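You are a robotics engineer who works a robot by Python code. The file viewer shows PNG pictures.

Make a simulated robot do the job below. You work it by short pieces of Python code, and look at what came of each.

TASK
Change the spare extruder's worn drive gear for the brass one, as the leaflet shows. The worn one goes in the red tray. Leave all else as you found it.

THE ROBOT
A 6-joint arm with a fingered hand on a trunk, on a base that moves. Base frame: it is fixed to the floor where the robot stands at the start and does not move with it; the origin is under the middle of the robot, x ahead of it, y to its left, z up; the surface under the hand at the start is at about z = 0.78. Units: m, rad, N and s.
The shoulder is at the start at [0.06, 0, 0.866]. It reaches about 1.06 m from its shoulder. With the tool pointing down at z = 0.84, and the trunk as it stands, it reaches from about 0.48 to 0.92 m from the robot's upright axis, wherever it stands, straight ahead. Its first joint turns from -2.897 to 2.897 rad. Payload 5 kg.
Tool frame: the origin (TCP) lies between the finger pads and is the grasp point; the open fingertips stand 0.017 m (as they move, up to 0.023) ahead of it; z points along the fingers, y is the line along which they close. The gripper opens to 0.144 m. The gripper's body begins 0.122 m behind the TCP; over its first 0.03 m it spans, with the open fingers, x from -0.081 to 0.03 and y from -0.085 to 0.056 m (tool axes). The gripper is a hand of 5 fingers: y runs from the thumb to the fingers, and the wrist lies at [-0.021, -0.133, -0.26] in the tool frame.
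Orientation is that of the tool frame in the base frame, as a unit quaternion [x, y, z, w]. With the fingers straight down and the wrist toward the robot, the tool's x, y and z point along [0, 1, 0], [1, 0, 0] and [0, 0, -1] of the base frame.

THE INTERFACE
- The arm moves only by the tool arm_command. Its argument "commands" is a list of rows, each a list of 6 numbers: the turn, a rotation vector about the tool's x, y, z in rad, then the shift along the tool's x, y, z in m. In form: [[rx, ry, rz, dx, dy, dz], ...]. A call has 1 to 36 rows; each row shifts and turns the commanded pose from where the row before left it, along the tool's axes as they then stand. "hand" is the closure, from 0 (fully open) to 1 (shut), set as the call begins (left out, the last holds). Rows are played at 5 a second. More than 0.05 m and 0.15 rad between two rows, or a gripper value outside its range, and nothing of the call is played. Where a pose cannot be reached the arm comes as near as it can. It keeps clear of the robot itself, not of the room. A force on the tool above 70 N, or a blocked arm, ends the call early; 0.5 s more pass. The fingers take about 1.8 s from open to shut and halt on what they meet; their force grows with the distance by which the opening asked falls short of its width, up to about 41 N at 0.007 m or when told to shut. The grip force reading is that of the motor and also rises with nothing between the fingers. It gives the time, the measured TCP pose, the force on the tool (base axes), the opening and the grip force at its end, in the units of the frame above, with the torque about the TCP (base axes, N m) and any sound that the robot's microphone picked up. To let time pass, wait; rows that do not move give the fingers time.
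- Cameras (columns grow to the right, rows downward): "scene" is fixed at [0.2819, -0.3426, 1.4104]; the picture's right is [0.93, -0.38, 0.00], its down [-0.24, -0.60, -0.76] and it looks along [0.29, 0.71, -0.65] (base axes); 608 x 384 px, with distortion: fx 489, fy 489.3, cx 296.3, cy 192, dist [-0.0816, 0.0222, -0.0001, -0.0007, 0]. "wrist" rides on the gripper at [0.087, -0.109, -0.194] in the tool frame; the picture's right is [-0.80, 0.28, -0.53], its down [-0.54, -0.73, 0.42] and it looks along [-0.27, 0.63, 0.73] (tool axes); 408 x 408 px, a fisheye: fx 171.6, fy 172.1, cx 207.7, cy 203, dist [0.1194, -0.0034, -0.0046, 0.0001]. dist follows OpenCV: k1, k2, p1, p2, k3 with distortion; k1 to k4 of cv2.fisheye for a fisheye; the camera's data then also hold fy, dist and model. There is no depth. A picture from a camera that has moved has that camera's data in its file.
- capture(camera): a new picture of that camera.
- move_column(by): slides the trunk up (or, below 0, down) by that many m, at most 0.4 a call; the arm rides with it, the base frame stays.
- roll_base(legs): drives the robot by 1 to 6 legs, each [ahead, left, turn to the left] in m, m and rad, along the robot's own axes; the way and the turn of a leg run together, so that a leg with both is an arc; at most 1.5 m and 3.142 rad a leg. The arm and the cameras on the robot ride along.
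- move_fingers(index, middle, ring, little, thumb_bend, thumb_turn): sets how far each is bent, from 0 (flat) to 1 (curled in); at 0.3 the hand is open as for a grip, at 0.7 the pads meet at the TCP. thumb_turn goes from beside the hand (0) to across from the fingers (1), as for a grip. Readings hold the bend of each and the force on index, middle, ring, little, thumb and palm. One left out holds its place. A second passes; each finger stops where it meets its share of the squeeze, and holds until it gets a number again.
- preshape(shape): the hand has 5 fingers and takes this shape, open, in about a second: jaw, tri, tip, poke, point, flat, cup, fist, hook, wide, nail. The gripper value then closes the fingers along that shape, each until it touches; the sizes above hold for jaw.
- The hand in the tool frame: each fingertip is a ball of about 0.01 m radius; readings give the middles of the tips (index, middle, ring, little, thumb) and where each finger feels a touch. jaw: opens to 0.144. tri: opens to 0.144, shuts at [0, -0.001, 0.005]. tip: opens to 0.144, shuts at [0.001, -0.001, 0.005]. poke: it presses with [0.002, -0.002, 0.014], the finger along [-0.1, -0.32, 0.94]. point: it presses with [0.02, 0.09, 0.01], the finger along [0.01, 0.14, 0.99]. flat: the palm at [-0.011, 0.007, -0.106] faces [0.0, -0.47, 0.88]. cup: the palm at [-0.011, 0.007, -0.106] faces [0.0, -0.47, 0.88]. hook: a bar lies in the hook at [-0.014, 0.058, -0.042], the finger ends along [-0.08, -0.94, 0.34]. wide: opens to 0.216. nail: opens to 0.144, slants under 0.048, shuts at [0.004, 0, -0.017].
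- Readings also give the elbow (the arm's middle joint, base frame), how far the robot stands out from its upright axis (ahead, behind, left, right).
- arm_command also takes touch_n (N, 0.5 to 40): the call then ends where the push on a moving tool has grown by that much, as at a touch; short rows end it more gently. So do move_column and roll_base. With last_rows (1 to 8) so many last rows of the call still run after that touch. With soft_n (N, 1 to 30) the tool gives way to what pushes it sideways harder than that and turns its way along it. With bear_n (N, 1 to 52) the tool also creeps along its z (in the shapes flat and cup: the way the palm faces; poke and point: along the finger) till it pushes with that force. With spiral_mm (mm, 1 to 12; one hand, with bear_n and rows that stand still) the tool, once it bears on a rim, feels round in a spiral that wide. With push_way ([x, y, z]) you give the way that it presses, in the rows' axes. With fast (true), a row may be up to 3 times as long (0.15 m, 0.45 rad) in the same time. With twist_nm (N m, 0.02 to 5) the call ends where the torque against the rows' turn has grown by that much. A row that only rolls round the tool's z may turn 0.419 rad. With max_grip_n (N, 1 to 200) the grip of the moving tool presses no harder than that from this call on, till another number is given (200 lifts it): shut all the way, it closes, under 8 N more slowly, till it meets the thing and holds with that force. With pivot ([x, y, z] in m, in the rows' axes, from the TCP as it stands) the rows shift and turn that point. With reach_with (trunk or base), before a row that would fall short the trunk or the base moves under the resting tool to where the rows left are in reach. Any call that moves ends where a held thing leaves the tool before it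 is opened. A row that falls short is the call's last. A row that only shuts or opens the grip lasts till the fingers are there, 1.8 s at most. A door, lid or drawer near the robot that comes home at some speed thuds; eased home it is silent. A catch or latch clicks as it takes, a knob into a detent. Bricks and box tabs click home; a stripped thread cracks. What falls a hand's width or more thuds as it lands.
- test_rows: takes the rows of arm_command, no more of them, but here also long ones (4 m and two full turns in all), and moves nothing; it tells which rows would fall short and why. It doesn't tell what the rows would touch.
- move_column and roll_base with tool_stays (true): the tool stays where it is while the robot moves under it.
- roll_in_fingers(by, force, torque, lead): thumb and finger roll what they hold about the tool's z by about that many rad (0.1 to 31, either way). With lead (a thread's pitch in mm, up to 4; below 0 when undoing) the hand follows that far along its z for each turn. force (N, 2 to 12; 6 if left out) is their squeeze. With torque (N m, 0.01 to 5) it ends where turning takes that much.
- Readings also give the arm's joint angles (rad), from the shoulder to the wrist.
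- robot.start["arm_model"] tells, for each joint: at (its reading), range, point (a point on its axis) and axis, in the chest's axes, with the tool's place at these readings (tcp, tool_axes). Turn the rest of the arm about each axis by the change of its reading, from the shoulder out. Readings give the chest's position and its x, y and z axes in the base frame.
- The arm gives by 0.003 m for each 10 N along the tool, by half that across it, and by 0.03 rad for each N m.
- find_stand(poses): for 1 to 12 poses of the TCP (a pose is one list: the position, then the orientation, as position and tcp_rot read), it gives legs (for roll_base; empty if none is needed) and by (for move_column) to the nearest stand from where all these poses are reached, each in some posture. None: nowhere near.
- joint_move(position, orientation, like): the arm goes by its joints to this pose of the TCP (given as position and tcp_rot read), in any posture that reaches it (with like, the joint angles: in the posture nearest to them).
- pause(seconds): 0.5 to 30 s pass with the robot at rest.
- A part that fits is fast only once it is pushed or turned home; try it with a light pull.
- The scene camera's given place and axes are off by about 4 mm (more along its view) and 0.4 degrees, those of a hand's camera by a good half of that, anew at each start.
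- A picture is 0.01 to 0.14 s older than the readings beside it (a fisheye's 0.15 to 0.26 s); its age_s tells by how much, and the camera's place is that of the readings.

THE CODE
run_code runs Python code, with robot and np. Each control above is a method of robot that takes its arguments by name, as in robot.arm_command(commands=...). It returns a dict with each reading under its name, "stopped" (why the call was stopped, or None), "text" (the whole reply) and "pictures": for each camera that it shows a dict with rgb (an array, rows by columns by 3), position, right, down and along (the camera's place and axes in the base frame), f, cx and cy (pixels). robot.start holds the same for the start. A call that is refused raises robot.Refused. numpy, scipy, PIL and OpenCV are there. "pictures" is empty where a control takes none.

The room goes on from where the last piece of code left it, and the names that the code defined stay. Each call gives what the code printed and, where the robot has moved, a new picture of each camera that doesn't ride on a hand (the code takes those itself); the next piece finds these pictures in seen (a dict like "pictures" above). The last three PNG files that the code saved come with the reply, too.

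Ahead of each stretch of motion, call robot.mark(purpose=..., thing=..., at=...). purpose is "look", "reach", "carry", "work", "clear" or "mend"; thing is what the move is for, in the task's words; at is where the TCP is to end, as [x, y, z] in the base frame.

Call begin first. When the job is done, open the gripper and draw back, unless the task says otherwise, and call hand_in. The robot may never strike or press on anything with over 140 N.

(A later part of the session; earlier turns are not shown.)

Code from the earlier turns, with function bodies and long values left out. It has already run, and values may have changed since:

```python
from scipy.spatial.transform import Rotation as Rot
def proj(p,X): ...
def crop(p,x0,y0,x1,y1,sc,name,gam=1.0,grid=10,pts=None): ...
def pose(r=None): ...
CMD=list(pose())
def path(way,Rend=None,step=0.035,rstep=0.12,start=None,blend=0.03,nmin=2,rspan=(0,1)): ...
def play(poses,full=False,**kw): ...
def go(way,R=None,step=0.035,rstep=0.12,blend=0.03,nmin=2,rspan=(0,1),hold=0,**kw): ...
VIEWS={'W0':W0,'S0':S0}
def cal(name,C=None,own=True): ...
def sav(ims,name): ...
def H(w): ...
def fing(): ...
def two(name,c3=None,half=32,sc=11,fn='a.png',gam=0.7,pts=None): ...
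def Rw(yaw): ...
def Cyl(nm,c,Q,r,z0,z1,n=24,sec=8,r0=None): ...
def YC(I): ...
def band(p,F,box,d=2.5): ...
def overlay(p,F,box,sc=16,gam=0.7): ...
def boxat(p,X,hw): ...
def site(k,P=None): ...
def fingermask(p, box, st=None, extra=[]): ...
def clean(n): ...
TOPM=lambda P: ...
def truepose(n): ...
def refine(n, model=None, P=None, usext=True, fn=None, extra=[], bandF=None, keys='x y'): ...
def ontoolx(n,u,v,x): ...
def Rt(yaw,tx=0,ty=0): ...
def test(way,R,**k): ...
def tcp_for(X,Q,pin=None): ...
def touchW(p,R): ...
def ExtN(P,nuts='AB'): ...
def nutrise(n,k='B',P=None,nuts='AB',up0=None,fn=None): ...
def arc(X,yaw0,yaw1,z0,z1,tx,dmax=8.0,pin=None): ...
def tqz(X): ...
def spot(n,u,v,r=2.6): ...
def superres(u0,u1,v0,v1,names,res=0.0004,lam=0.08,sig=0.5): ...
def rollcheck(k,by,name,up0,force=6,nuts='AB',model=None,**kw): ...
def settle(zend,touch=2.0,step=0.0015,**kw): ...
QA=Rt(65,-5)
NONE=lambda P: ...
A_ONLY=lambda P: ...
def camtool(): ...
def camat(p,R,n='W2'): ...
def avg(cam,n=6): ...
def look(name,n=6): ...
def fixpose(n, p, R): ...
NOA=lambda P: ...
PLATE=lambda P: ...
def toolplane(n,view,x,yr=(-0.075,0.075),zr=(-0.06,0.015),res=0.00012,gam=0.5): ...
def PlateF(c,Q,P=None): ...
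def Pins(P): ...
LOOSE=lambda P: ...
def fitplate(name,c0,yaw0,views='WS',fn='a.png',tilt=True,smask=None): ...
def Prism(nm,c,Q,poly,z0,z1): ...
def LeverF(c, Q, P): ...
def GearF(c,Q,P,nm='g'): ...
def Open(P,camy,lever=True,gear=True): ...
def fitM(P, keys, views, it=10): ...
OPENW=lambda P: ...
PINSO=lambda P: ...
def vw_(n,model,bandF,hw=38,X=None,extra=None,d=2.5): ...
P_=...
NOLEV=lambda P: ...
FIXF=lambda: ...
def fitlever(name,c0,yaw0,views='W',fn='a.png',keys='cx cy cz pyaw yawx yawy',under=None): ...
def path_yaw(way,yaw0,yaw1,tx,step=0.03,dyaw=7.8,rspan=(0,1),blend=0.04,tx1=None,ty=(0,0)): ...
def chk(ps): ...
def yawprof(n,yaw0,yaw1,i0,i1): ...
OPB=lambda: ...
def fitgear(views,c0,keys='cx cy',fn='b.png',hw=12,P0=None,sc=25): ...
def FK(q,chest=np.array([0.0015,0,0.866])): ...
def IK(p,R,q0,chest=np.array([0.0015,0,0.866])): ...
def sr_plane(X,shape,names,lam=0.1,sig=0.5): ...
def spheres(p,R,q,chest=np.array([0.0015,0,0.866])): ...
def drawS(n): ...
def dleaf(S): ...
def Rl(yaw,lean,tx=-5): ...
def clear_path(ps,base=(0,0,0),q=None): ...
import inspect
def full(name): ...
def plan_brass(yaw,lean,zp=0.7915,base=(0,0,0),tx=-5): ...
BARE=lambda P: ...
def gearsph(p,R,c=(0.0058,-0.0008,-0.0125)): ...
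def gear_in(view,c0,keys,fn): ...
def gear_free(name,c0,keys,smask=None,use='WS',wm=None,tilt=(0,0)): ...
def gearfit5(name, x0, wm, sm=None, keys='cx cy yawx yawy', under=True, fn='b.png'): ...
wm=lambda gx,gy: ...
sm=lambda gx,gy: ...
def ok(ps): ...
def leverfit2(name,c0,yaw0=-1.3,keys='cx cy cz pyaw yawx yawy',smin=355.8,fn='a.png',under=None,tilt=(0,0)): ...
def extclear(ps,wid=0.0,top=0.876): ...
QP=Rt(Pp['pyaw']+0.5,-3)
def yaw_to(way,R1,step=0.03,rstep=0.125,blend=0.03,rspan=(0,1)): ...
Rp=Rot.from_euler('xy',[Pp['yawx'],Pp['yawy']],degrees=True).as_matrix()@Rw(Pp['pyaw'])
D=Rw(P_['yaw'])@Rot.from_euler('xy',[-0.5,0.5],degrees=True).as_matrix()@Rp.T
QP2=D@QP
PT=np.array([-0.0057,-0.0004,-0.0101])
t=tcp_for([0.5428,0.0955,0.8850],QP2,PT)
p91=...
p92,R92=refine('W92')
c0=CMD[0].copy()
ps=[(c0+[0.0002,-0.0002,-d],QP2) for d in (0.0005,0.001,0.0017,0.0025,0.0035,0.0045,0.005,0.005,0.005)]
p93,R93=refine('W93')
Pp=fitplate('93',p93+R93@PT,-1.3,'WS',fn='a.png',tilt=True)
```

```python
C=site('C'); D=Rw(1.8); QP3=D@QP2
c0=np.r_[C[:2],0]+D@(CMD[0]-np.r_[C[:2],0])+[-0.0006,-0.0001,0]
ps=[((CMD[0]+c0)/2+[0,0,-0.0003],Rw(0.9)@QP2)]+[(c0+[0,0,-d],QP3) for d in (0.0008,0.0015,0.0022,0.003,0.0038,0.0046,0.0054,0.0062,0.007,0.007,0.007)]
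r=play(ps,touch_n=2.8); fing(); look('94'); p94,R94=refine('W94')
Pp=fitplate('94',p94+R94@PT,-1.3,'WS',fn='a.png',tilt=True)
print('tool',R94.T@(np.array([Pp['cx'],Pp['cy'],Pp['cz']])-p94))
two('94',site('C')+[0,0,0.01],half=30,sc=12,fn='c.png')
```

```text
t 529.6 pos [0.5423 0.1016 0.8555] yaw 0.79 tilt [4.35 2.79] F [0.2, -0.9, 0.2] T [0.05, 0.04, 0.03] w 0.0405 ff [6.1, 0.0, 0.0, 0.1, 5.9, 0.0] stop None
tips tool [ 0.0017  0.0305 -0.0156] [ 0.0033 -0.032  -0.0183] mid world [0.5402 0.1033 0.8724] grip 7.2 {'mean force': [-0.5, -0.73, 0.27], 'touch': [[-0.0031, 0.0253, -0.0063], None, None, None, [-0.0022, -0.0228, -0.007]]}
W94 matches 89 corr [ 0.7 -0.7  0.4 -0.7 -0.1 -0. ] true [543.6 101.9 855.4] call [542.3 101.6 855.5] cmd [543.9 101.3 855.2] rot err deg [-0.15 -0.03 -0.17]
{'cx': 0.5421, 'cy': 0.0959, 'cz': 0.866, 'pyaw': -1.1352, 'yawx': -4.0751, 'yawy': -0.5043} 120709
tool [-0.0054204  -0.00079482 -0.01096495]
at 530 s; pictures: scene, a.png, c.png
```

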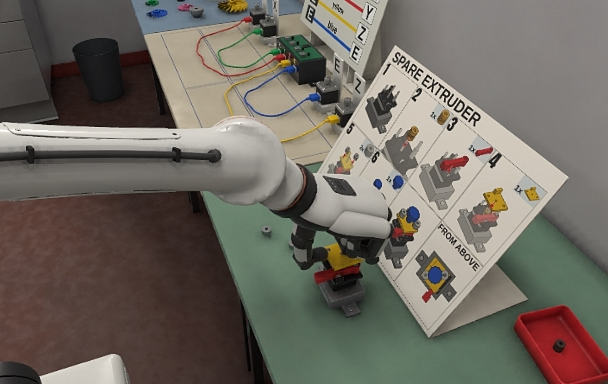

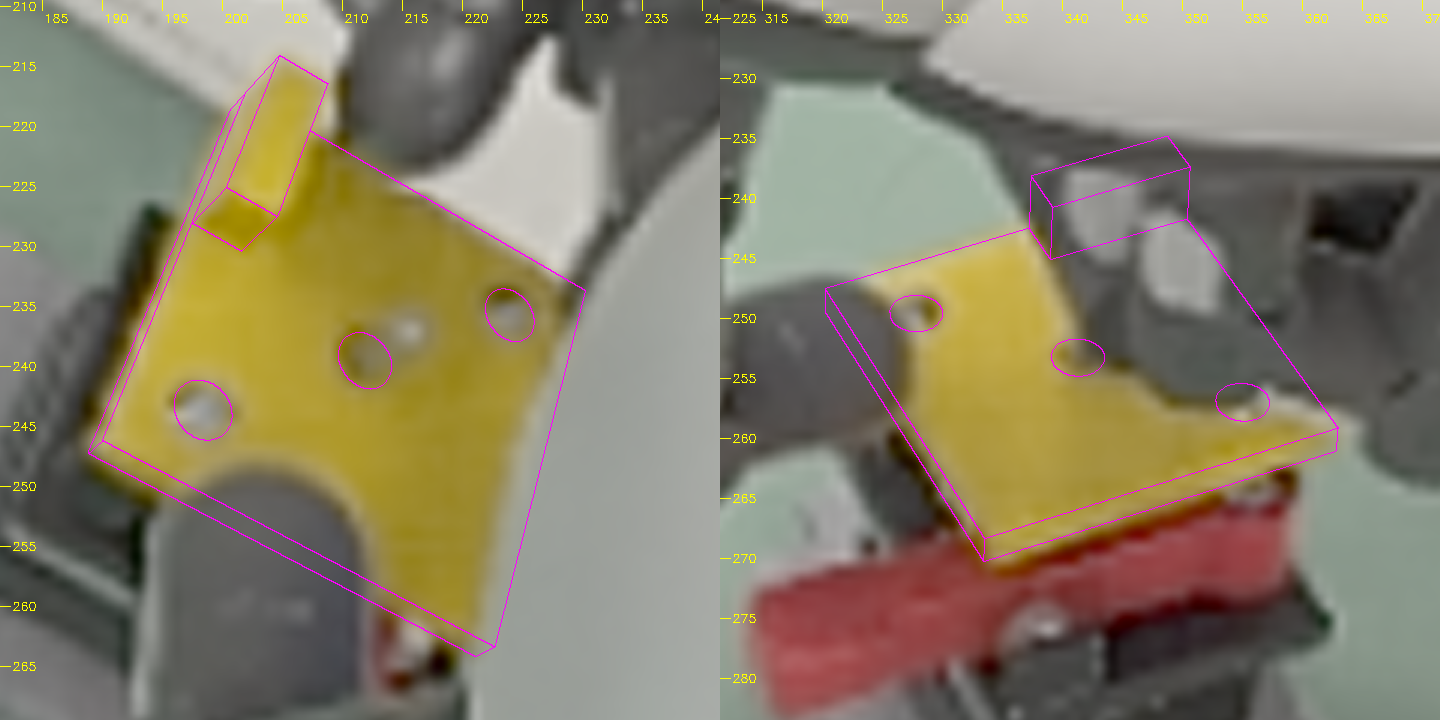

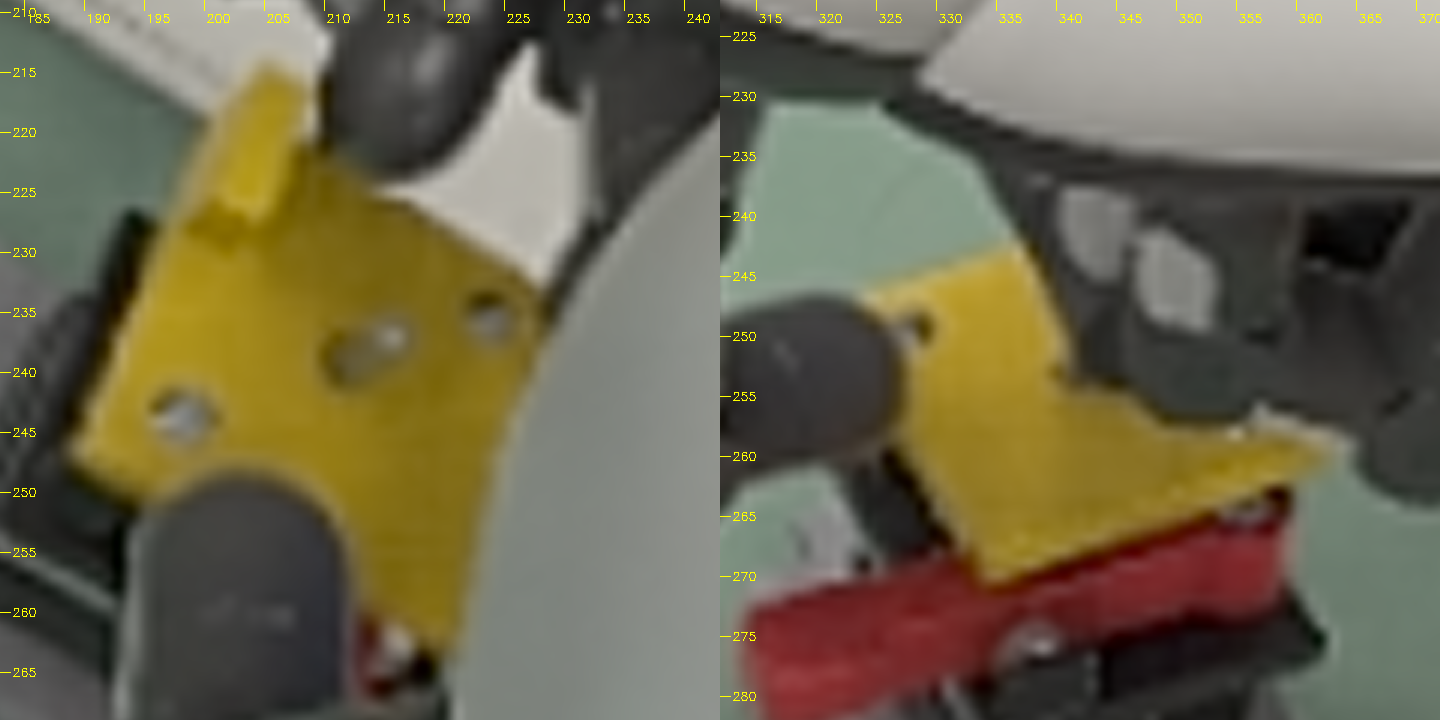

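```python
c0=CMD[0].copy()
ps=[(c0+[-0.0002,-0.0003,-d],QP3) for d in (0.0015,0.003,0.0045,0.0057,0.0067,0.0075,0.0083,0.0091,0.0099,0.0107)]
r=play(ps,touch_n=3.0); fing(); look('95'); p95,R95=refine('W95')
Pp=fitplate('95',p95+R95@PT,-1.3,'WS',fn='a.png',tilt=True)
two('95',site('C')+[0,0,0.0],half=30,sc=12,fn='c.png')
```

```text
t 532.1 pos [0.5437 0.1002 0.8479] yaw 0.79 tilt [4.35 2.79] F [-0.4, -0.2, -0.5] T [-0.01, -0.01, -0.04] w 0.0408 ff [6.0, 0.0, 0.1, 0.0, 6.8, 0.0] stop stopped in row 10: the force on the tool changed by as much as was asked; the commanded pose now lies on the row's line, as far along as the tool got
tips tool [ 0.0017  0.0305 -0.0156] [ 0.0032 -0.0304 -0.0191] mid world [0.5424 0.1018 0.8653] grip 7.3 {'touch': [[-0.0031, 0.0254, -0.0068], None, None, None, [-0.0006, -0.0231, -0.0082]]}
W95 matches 88 corr [-0.  -0.3  0.1  0.9  0.5 -0.3] true [543.5 101.2 847.4] call [543.7 100.2 847.9] cmd [543.7 100.2 847.9] rot err deg [ 0.13 -0.06  0.1 ]
{'cx': 0.5426, 'cy': 0.095, 'cz': 0.8585, 'pyaw': -1.8676, 'yawx': -2.1594, 'yawy': 2.0839} 130176
at 532 s; pictures: scene, a.png, c.png
```

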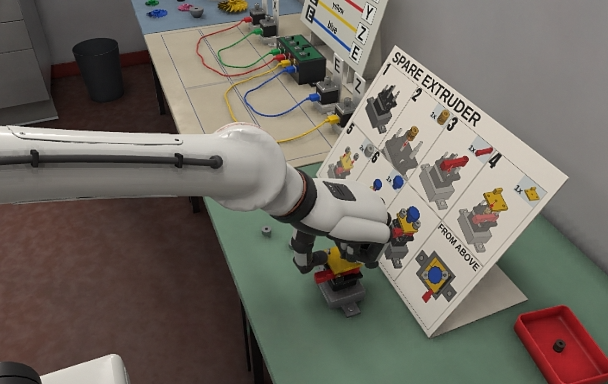

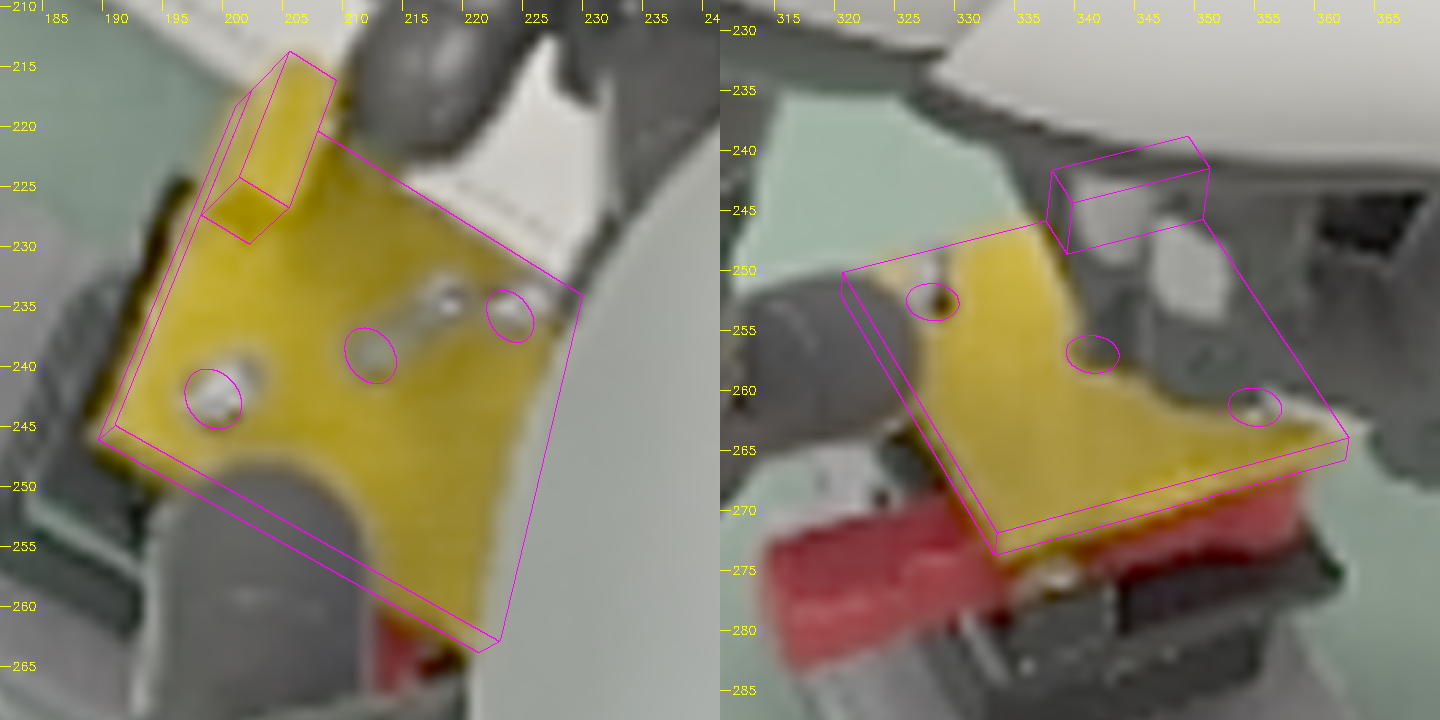

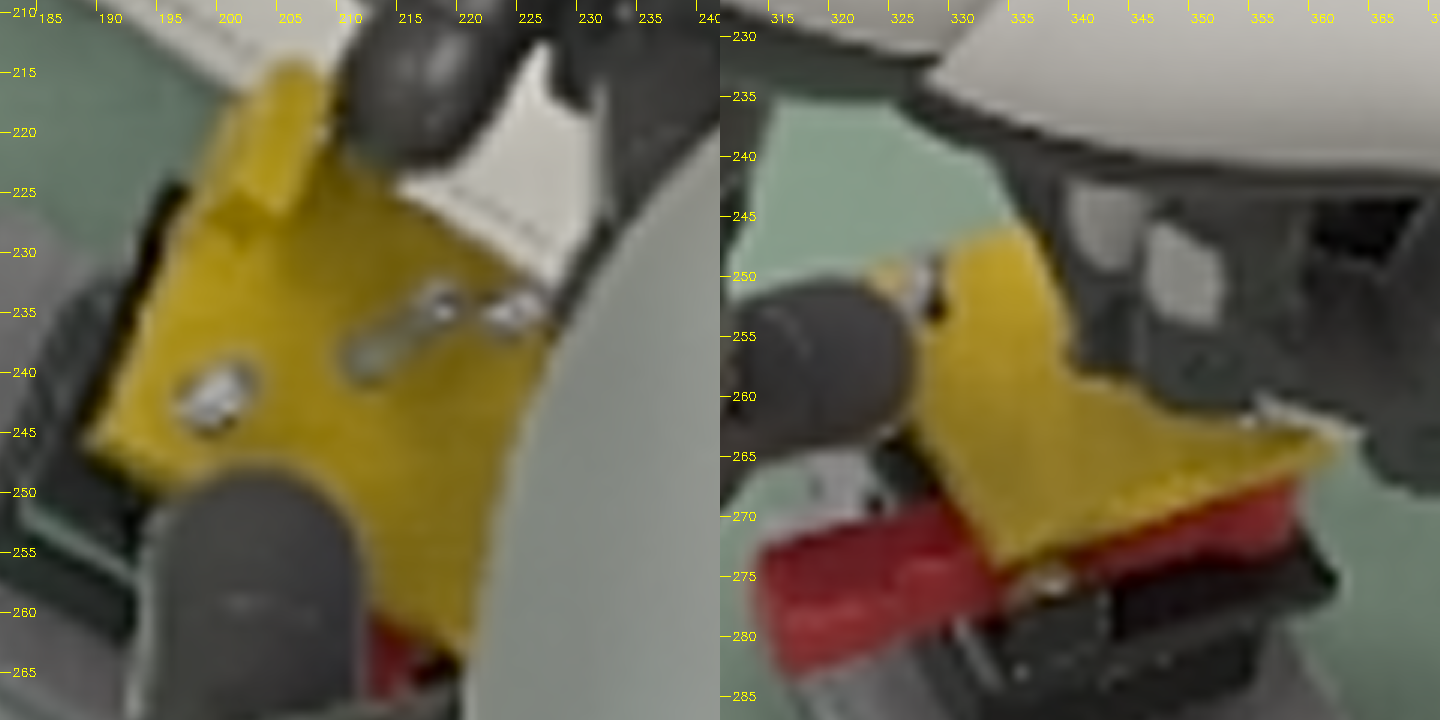

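```python
CMD[:]=np.array([0.5436,0.1010,0.8476]),QP3
robot.mark(purpose='clear',thing='yellow plate',at=[0.5436,0.101,0.882])
r=play([(CMD[0]+[0,0,0.0003],QP3)]*3,hand=H(0.046)); fing()
r=go([CMD[0]+[0,0,0.034]],step=0.012,nmin=4,hold=2)
look('96'); p96,R96=refine('W96')
Pp=fitplate('96',site('C'),-1.3,'WS',fn='a.png',tilt=True)
Pq=fitplate('39',site('C'),-1.3,'WS',fn='b.png',tilt=True)
for n in range(18,39):
    n='W%d'%n
    if n in VIEWS:
        v=VIEWS[n]; R=truepose(n)[1]; print(n,truepose(n)[0].round(4),round(np.degrees(np.arctan2(R[1,1],R[0,1]))),v['state']['width'],v['state'].get('touch'))
print([k for k in VIEWS if k[0]=='W' and not k[1:].isdigit()])
```

```text
t 533.8 pos [0.5438 0.1002 0.8479] yaw 0.79 tilt [4.35 2.79] F [-1.0, -0.5, 0.7] T [0.0, -0.03, -0.01] w 0.0448 ff [0.1, 0.0, 0.1, 0.1, 0.1, 0.0] stop None
tips tool [ 0.0017  0.0336 -0.0158] [ 0.0021 -0.0351 -0.0177] mid world [0.5417 0.1013 0.8646] grip 0.0 {'mean force': [-0.14, 0.06, -0.18]}
t 535.1 pos [0.5426 0.1016 0.8821] yaw 0.79 tilt [4.35 2.79] F [0.3, -0.9, 0.0] T [-0.02, 0.01, 0.0] w 0.0448 ff [0.0, 0.1, 0.0, 0.0, 0.0, 0.1] stop None
frame diffs [0.26, 0.29, 0.58, 0.3, 0.28, 0.32, 0.32]
W96 matches 85 corr [ 0.5 -0.4 -0.   1.2  0.2 -0.8] true [542.9 102.  882.5] call [542.6 101.6 882.1] cmd [543.6 101.  881.9] rot err deg [-0.17 -0.08 -0.23]
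{'cx': 0.5431, 'cy': 0.095, 'cz': 0.8589, 'pyaw': -0.4905, 'yawx': -1.0669, 'yawy': 1.1554} 193001
{'cx': 0.5428, 'cy': 0.0959, 'cz': 0.8587, 'pyaw': -0.0258, 'yawx': -0.2033, 'yawy': 0.783} 190100
W18 [0.5623 0.0789 0.8522] 75 0.0222 [[0.0037, 0.0372, -0.0111], None, None, None, None]
W19 [0.5618 0.0731 0.8515] 25 0.0114 [[0.0064, 0.0097, -0.0169], None, None, None, [0.0033, -0.0065, -0.0184]]
W20 [0.5609 0.0766 0.8528] 45 0.0222 None
W21 [0.5601 0.078  0.8517] 45 0.0209 None
W22 [0.5523 0.0806 0.8673] 37 0.0001 None
W23 [0.5596 0.0776 0.8737] 45 0.0237 None
W24 [0.5606 0.0776 0.8534] 45 0.0216 None
W25 [0.5605 0.0763 0.8535] 45 0.0216 None
W26 [0.5603 0.078  0.857 ] 45 0.0129 [[0.0027, 0.0089, -0.0162], None, None, None, [0.0052, -0.008, -0.0181]]
W27 [0.483  0.2589 0.7825] 45 0.0127 [[0.0033, 0.0085, -0.016], None, None, None, [0.0047, -0.0082, -0.0179]]
W28 [0.4825 0.259  0.7744] 45 0.0122 [[0.0039, 0.0097, -0.0154], None, None, None, [0.0049, -0.0073, -0.0176]]
W29 [0.5306 0.1098 0.873 ] 65 0.0255 None
W30 [0.5291 0.1073 0.8527] 65 0.0255 [None, None, None, None, [0.0, -0.0228, -0.0067]]
W31 [0.5291 0.1073 0.8527] 65 0.0255 [None, None, None, None, [0.0, -0.0228, -0.0067]]
W32 [0.5309 0.1102 0.8525] 65 0.0258 None
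W33 [0.5312 0.1096 0.8534] 65 0.0237 None
W34 [0.5312 0.1095 0.8534] 65 0.0217 None
W35 [0.5312 0.1095 0.8534] 65 0.0211 None
W36 [0.5302 0.1112 0.8569] 65 0.0135 [[0.0043, 0.0094, -0.0153], None, None, None, [0.0032, -0.0078, -0.0179]]
W37 [0.5318 0.1117 0.8691] 65 0.0124 [[0.0039, 0.0078, -0.0154], None, None, None, [0.003, -0.0084, -0.0168]]
W38 [0.5141 0.2091 0.7745] 65 0.0128 [[0.005, 0.0086, -0.0151], None, None, None, [0.0032, -0.0085, -0.018]]
[]
at 535 s; pictures: scene, a.png, b.png
```

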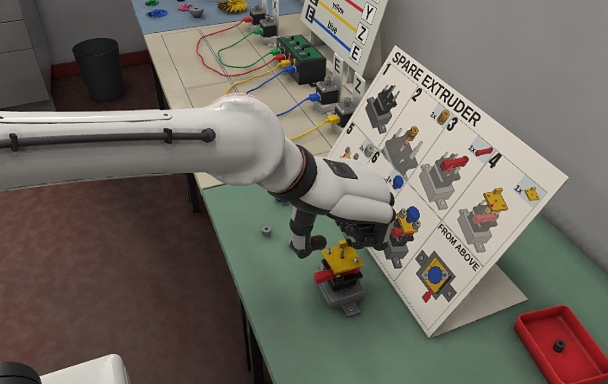

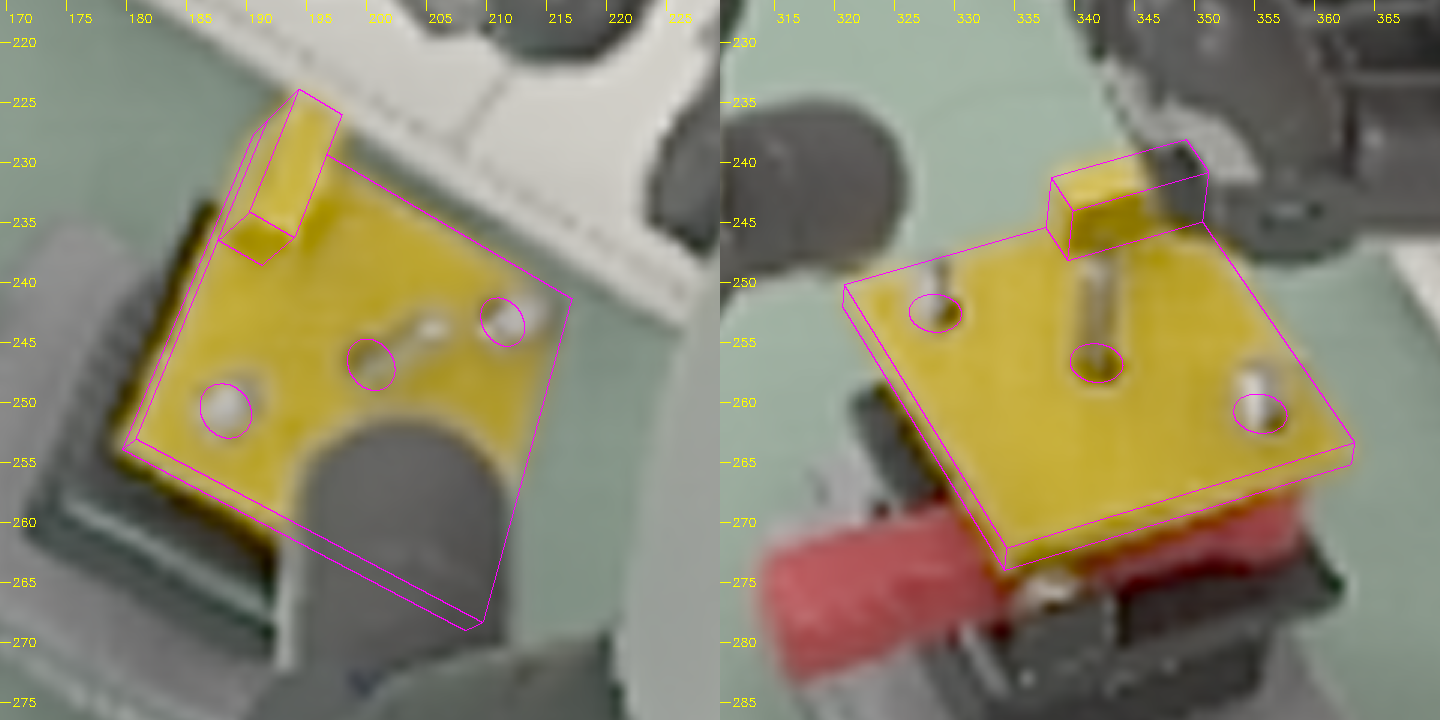

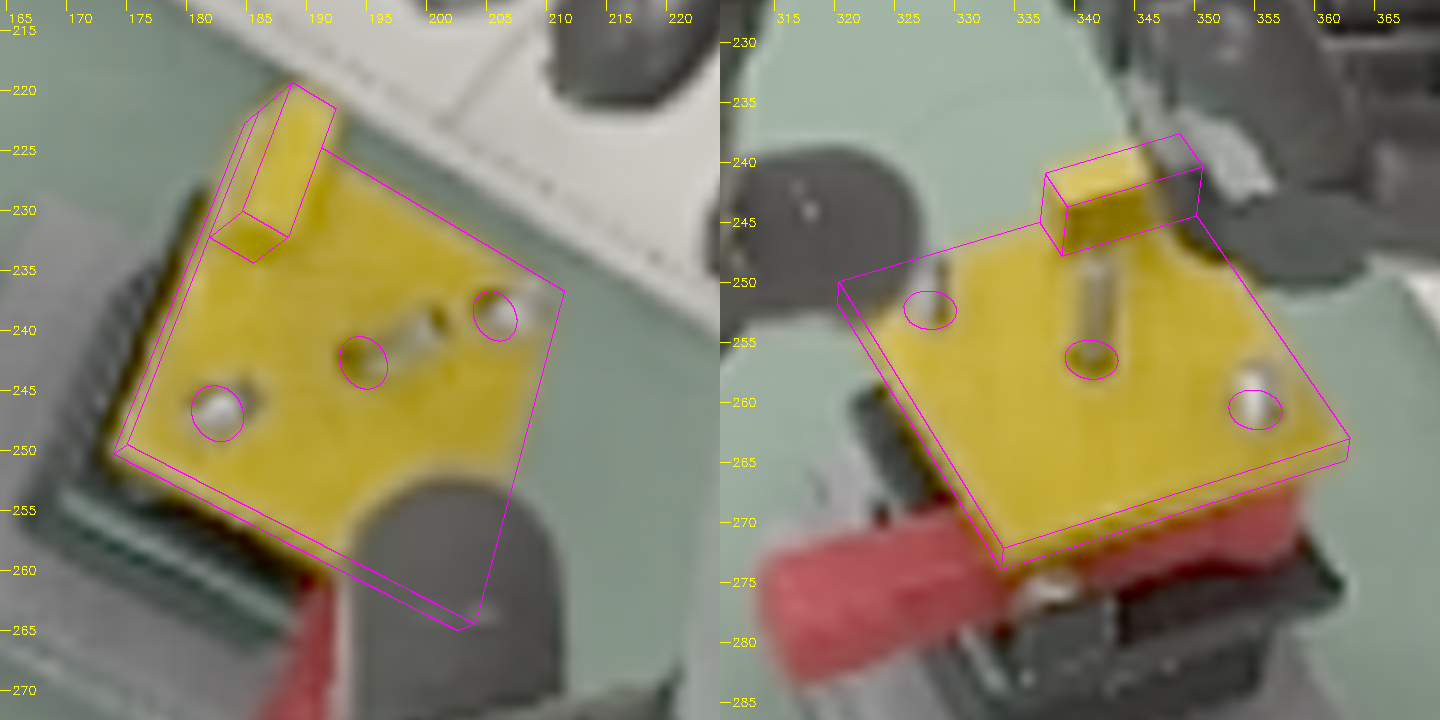

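```python
def NutF(c,Q,nm='n'): return Cyl(nm+'c',c,Q,.0055,-.0135,-.010)+Cyl(nm,c,Q,P_['nr'],-.010,0)+Cyl(nm+'h',c,Q,.0024,0,0)
def fitnut(views,c0,keys='cx cy',fn='b.png',hw=13,sc=24,masks={},under=[]):
    P=dict(P_); P.update(cx=c0[0],cy=c0[1],cz=c0[2],yawx=0.,yawy=0.)
    RR=lambda P:Rot.from_euler('xy',[P['yawx'],P['yawy']],degrees=True).as_matrix()
    nut=lambda P:NutF(np.array([P['cx'],P['cy'],P['cz']]),RR(P))
    mod=lambda P:under+nut(P); vs=[]
    for n in views:
        c=cal(n); b=boxat(c,np.array(c0)-[0,0,.005],hw); w=band(c,nut(P),b,3.0); gy,gx=np.mgrid[b[1]:b[3],b[0]:b[2]]
        if n in masks: w=w*masks[n](gx,gy)
        elif n[0]=='W': w=w*~fingermask(c,b)
        vs.append((c,b,w,mod))
    if keys: P=fitM(P,keys.split(),vs,12)
    ims=[]
    for c,b,w,m in vs:
        o=overlay(c,mod(P),b,sc,.6); m=np.kron(w,np.ones((sc,sc)))[:o.shape[0],:o.shape[1]]; ims.append((o*(0.75+0.25*m[...,None])).astype(np.uint8))
    sav(ims,fn); return np.array([P['cx'],P['cy'],P['cz']])
nA=fitnut(['S80','W80','W87'],[0.510,0.209,0.7935],'cx cy cz',fn='a.png') if False else fitnut(['S78','W80','W87'],[0.510,0.209,0.7935],'cx cy cz',fn='a.png',hw=16,sc=16)
nB=fitnut(['S78','W80','W87'],[0.479,0.259,0.7935],'cx cy cz',fn='b.png',hw=16,sc=16)
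CMD[:]=np.array([0.5432,0.1015,0.8822]),QP3
PN=np.array([0.0036,-0.0008,-0.017])
tA=tcp_for([nA[0],nA[1],0.791],QA,PN); print(tA)
ps=path([[0.53,0.14,0.886],[0.517,0.195,0.875],tA+[0,0,0.024]],QA,step=0.025,rstep=0.125,blend=0.035,rspan=(0,0.75)); ps+=[ps[-1]]*2
extclear(ps,0.02); clear_path(ps); ok(ps)
```

```text
{'cx': 0.5104, 'cy': 0.2095, 'cz': 0.7938} 68251
{'cx': 0.4778, 'cy': 0.2599, 'cz': 0.794} 73823
[0.51459349 0.21007676 0.77413441]
clear of extruder [20, 21, 22, 22, 24, 27, 32, 33, 31, 28, 25, 24, 25, 25, 27, 25, 25, 25, 25]
leaflet clearance 67 mm, max x 0.606, ik err 0.0000, last elbow 2.10
19 rows every row is in reach
at 535 s; pictures: scene, a.png, b.png
```

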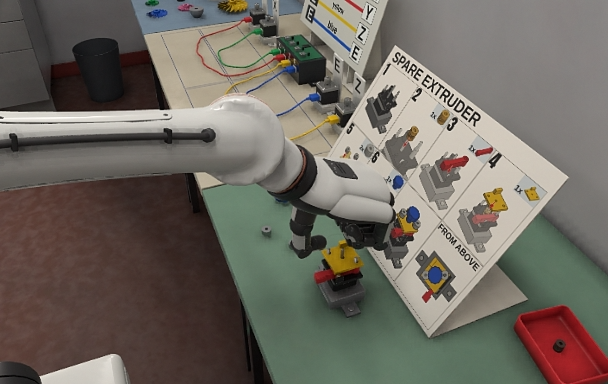

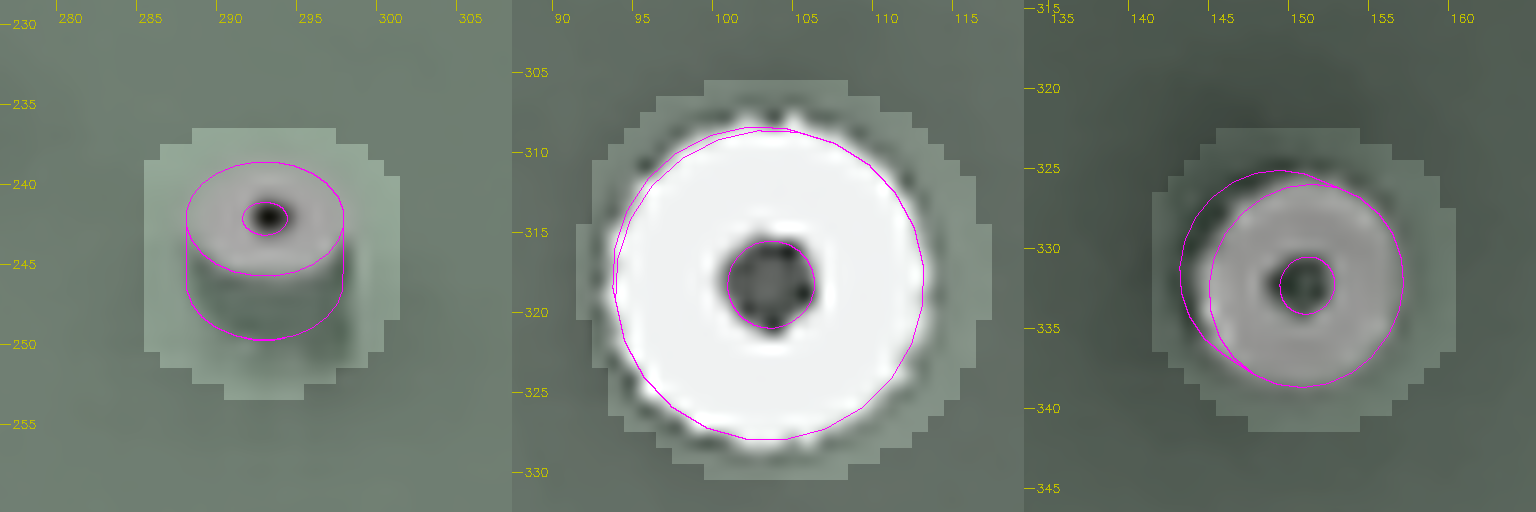

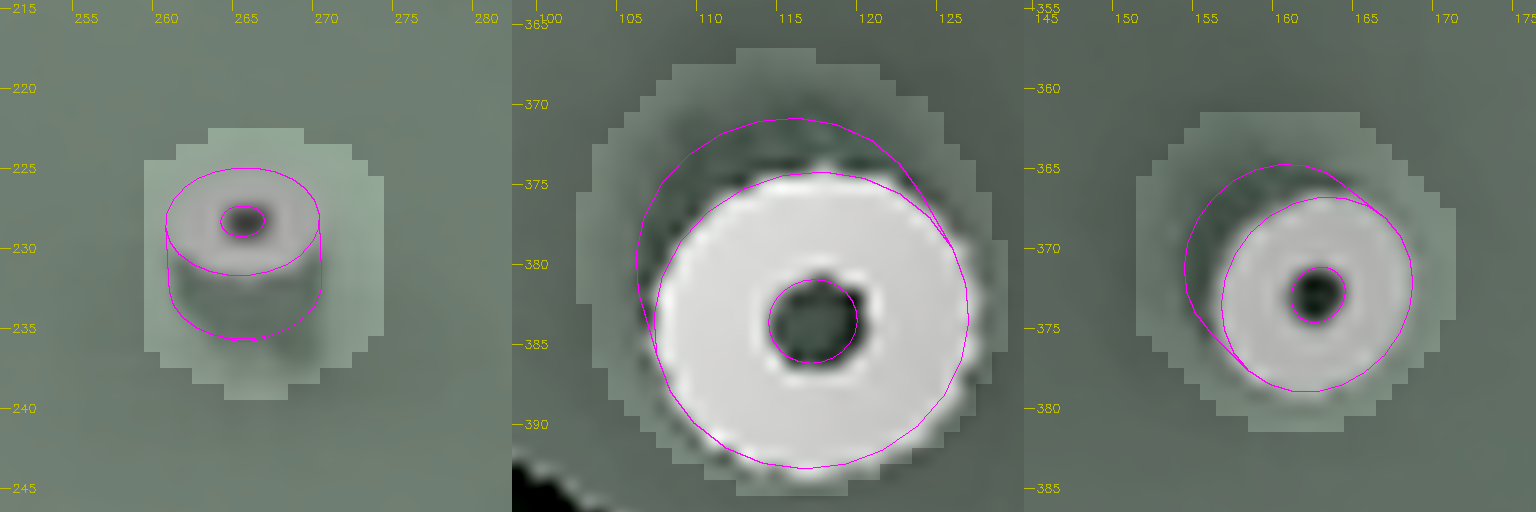

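```python
robot.mark(purpose='reach',thing='thumb nut',at=tA.round(4).tolist())
r=play(ps,hand=H(0.021))
look('97'); p97,R97=refine('W97')
n1=fitnut(['W97'],nA,'cx cy',fn='a.png',masks={'W97':lambda gx,gy:np.hypot(gx-205,gy-250.5)>10})
```

```text
t 539.0 pos [0.5152 0.2108 0.7975] yaw 64.58 tilt [2.26 4.3 ] F [0.5, 0.1, 1.2] T [-0.02, 0.0, 0.02] w 0.023 ff [0.0, 0.0, 0.0, 0.0, 0.0, 0.1] stop None
frame diffs [0.33, 0.32, 0.36, 0.33, 0.35, 0.62, 0.74]
W97 matches 32 corr [ 0.4  0.6 -0.7  1.7 -0.1 -0.3] true [515.4 211.2 796.3] call [515.2 210.8 797.5] cmd [514.6 210.1 798.1] rot err deg [-0.04 -0.08 -0.32]
{'cx': 0.511, 'cy': 0.2094} 2370
at 539 s; pictures: scene, a.png
```

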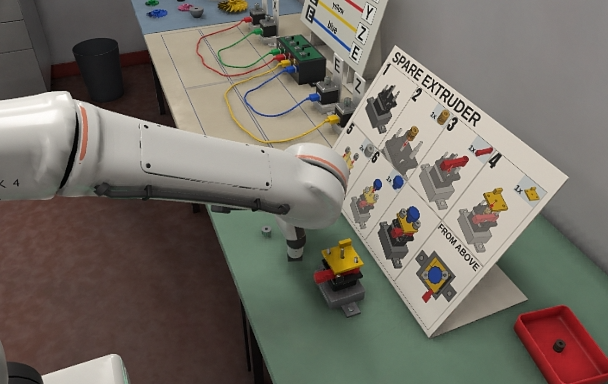

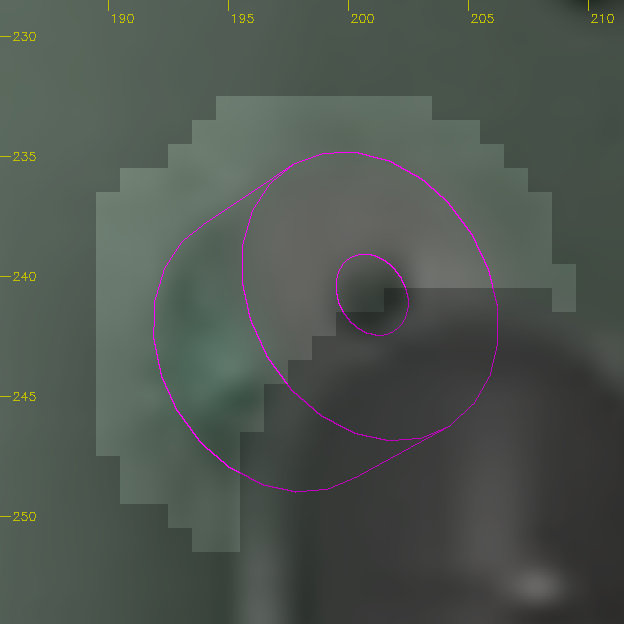

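```python
CMD[:]=np.array([0.5151,0.2108,0.7972]),QA
xy=tcp_for([0.5110,0.2096,0.791],QA,PN)[:2]
go([np.r_[xy,0.7795]],step=0.008,nmin=3)
r=settle(0.7725,touch=1.5,step=0.0014); fing()
look('98'); p98,R98=refine('W98')
n1=fitnut(['W98'],nA,'cx cy',fn='a.png',masks={'W98':lambda gx,gy:(np.hypot(gx-205,gy-250.5)>10)&(np.hypot(gx-212.5,gy-221.5)>8)})
print('tool',R98.T@(np.r_[n1[:2],0.791]-p98))
```

```text
t 540.2 pos [0.5148 0.2095 0.7795] yaw 64.58 tilt [2.26 4.3 ] F [-0.2, 0.1, -0.2] T [-0.05, 0.0, -0.01] w 0.023 ff [0.1, 0.0, 0.1, 0.1, 0.0, 0.0] stop None
t 541.8 pos [0.5157 0.2084 0.7766] yaw 64.58 tilt [2.26 4.3 ] F [-0.2, -0.1, 0.1] T [0.0, 0.0, -0.04] w 0.023 ff [0.1, 0.0, 0.0, 0.0, 0.2, 0.0] stop stopped in row 6: the force on the tool changed by as much as was asked; the commanded pose now lies on the row's line, as far along as the tool got
tips tool [ 0.0033  0.0214 -0.0155] [ 0.0036 -0.0225 -0.0183] mid world [0.5117 0.2081 0.7934] grip 0.2 {}
W98 matches 29 corr [ 0.8  0.8 -0.5 -0.1 -0.1 -0.2] true [514.7 210.7 775.2] call [515.7 208.4 776.6] cmd [515.2 210.1 776.6] rot err deg [-0.08 -0.03 -0.35]
{'cx': 0.5111, 'cy': 0.2092} 3981
tool [ 0.00262986 -0.00150308 -0.01601061]
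at 542 s; pictures: scene, a.png
```

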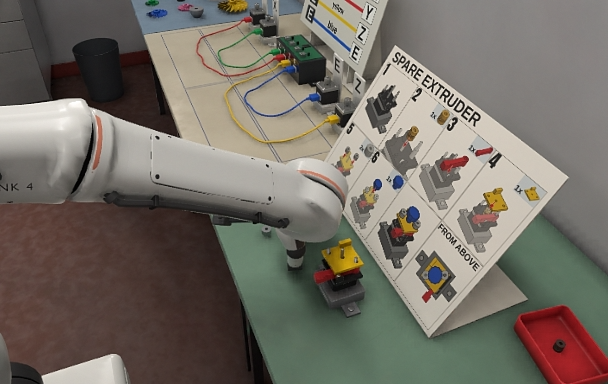

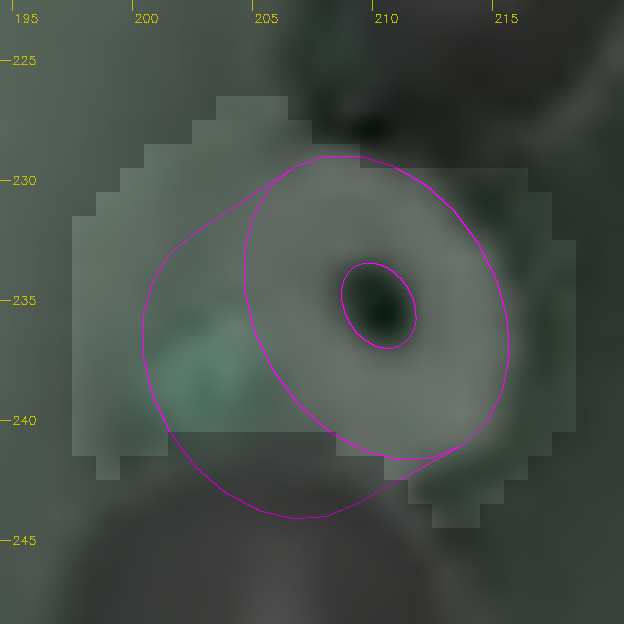

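```python
CMD[:]=np.array([0.5147,0.2107,0.7754]),QA
t=CMD[0]+[0.0005,-0.0009,-0.0016]
r=play([(CMD[0]+[0.0005,-0.0009,-0.0006],QA),(t,QA),(t,QA),(t,QA),(t,QA)],hand=1.0,max_grip_n=10); fing()
look('99'); p99,R99=refine('W99')
sav([crop(cal(n),192,220,224,252,15,None,0.6,5) for n in ('W37','W38','W99')],'a.png')
print([spot(n,210.5,234.5,2.2) for n in ('W37','W38','W99')])
pA,RA=refine('W37',PLATE if callable(PLATE) else None,extra=[gearsph(*truepose('W37'),(0.0036,-0.0008,-0.013))])
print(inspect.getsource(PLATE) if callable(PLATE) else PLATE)
```

```text
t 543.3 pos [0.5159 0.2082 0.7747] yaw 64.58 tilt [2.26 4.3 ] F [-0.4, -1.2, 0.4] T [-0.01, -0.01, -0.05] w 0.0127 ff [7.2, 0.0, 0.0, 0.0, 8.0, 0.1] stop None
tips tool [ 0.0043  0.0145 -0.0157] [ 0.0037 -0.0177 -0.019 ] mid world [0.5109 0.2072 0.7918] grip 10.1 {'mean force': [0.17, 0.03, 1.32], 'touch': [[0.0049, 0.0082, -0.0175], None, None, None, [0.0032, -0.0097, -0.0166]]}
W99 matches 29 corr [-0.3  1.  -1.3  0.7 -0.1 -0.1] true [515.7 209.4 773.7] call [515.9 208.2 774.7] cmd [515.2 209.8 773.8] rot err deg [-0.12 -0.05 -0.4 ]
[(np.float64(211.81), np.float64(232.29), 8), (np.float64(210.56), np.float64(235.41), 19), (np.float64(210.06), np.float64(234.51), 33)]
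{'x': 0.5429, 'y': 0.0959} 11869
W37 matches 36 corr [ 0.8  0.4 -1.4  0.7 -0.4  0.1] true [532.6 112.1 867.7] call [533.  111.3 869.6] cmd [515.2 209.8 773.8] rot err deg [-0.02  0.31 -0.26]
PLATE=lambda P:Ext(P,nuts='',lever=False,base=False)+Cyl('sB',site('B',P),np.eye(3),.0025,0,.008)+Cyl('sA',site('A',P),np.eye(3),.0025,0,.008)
at 543 s; pictures: scene, a.png
```

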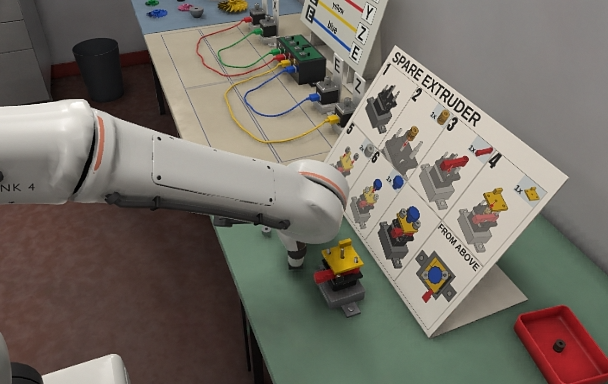

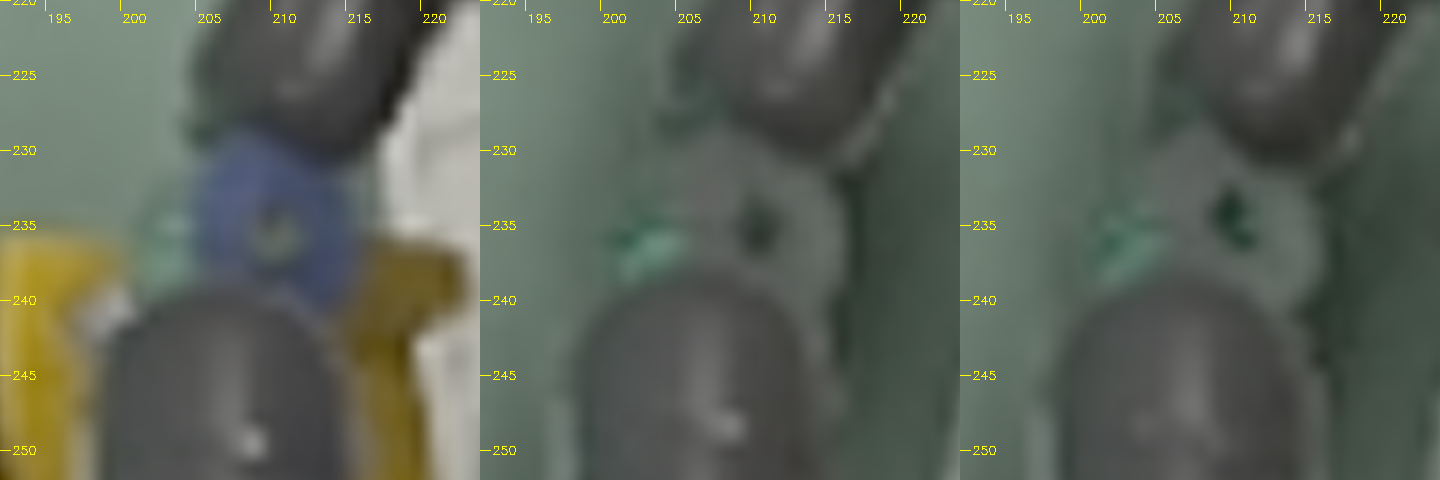

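```python
CMD[:]=np.array([0.5153,0.2097,0.7738]),QA
t=np.array([0.5319,0.1118,0.8665])
robot.mark(purpose='carry',thing='thumb nut',at=[0.5319,0.1118,0.857])
ps=path([CMD[0]+[0,0,0.03],[0.519,0.19,0.879],[0.5305,0.122,0.879],t],QA,step=0.022,blend=0.03); ps+=[ps[-1]]*2
extclear(ps,0.005)
if ok(ps):
    r=play(ps); fing(); look('100')
    p,R=pose(); p100,R100=refine('W100',PLATE,extra=[gearsph(p,R,(0.0036,-0.0008,-0.013))],fn='a.png')
    sav([crop(cal(n),182,218,232,268,14,None,0.6,5,proj(cal(n),[site('A')+[0,0,z] for z in (0,0.008)])) for n in ('W37','W100')],'b.png')
    sav([crop(cal(n),308,225,358,275,14,None,0.6,5,proj(cal(n),[site('A')+[0,0,z] for z in (0,0.008)])) for n in ('S37','S100')],'c.png')
```

```text
clear of extruder [22, 22, 25, 24, 24, 20, 17, 16, 14, 11, 5, 2, 2, 2]
14 rows every row is in reach
t 546.8 pos [0.5321 0.1118 0.8666] yaw 64.55 tilt [2.26 4.3 ] F [0.5, -0.1, -0.7] T [0.01, 0.0, -0.02] w 0.012 ff [8.0, 0.1, 0.0, 0.0, 8.0, 0.0] stop None
tips tool [ 0.0043  0.0145 -0.0157] [ 0.0048 -0.018  -0.0177] mid world [0.5266 0.1109 0.8831] grip 9.9 {'mean force': [-0.14, 0.03, -0.33], 'touch': [[0.0039, 0.0081, -0.0167], None, None, None, [0.0028, -0.0097, -0.0179]]}
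frame diffs [0.44, 0.8, 0.45, 0.92, 0.55, 0.41, 0.4]
{'x': 0.5434, 'y': 0.095} 6090
W100 matches 37 corr [-0.3 -0.5 -1.7 -2.2  0.2 -3.1] true [531.9 111.3 865.6] call [532.1 111.8 866.6] cmd [531.9 111.8 866.5] rot err deg [-0.05 -0.13 -0.49]
at 547 s; pictures: scene, a.png, b.png, c.png
```

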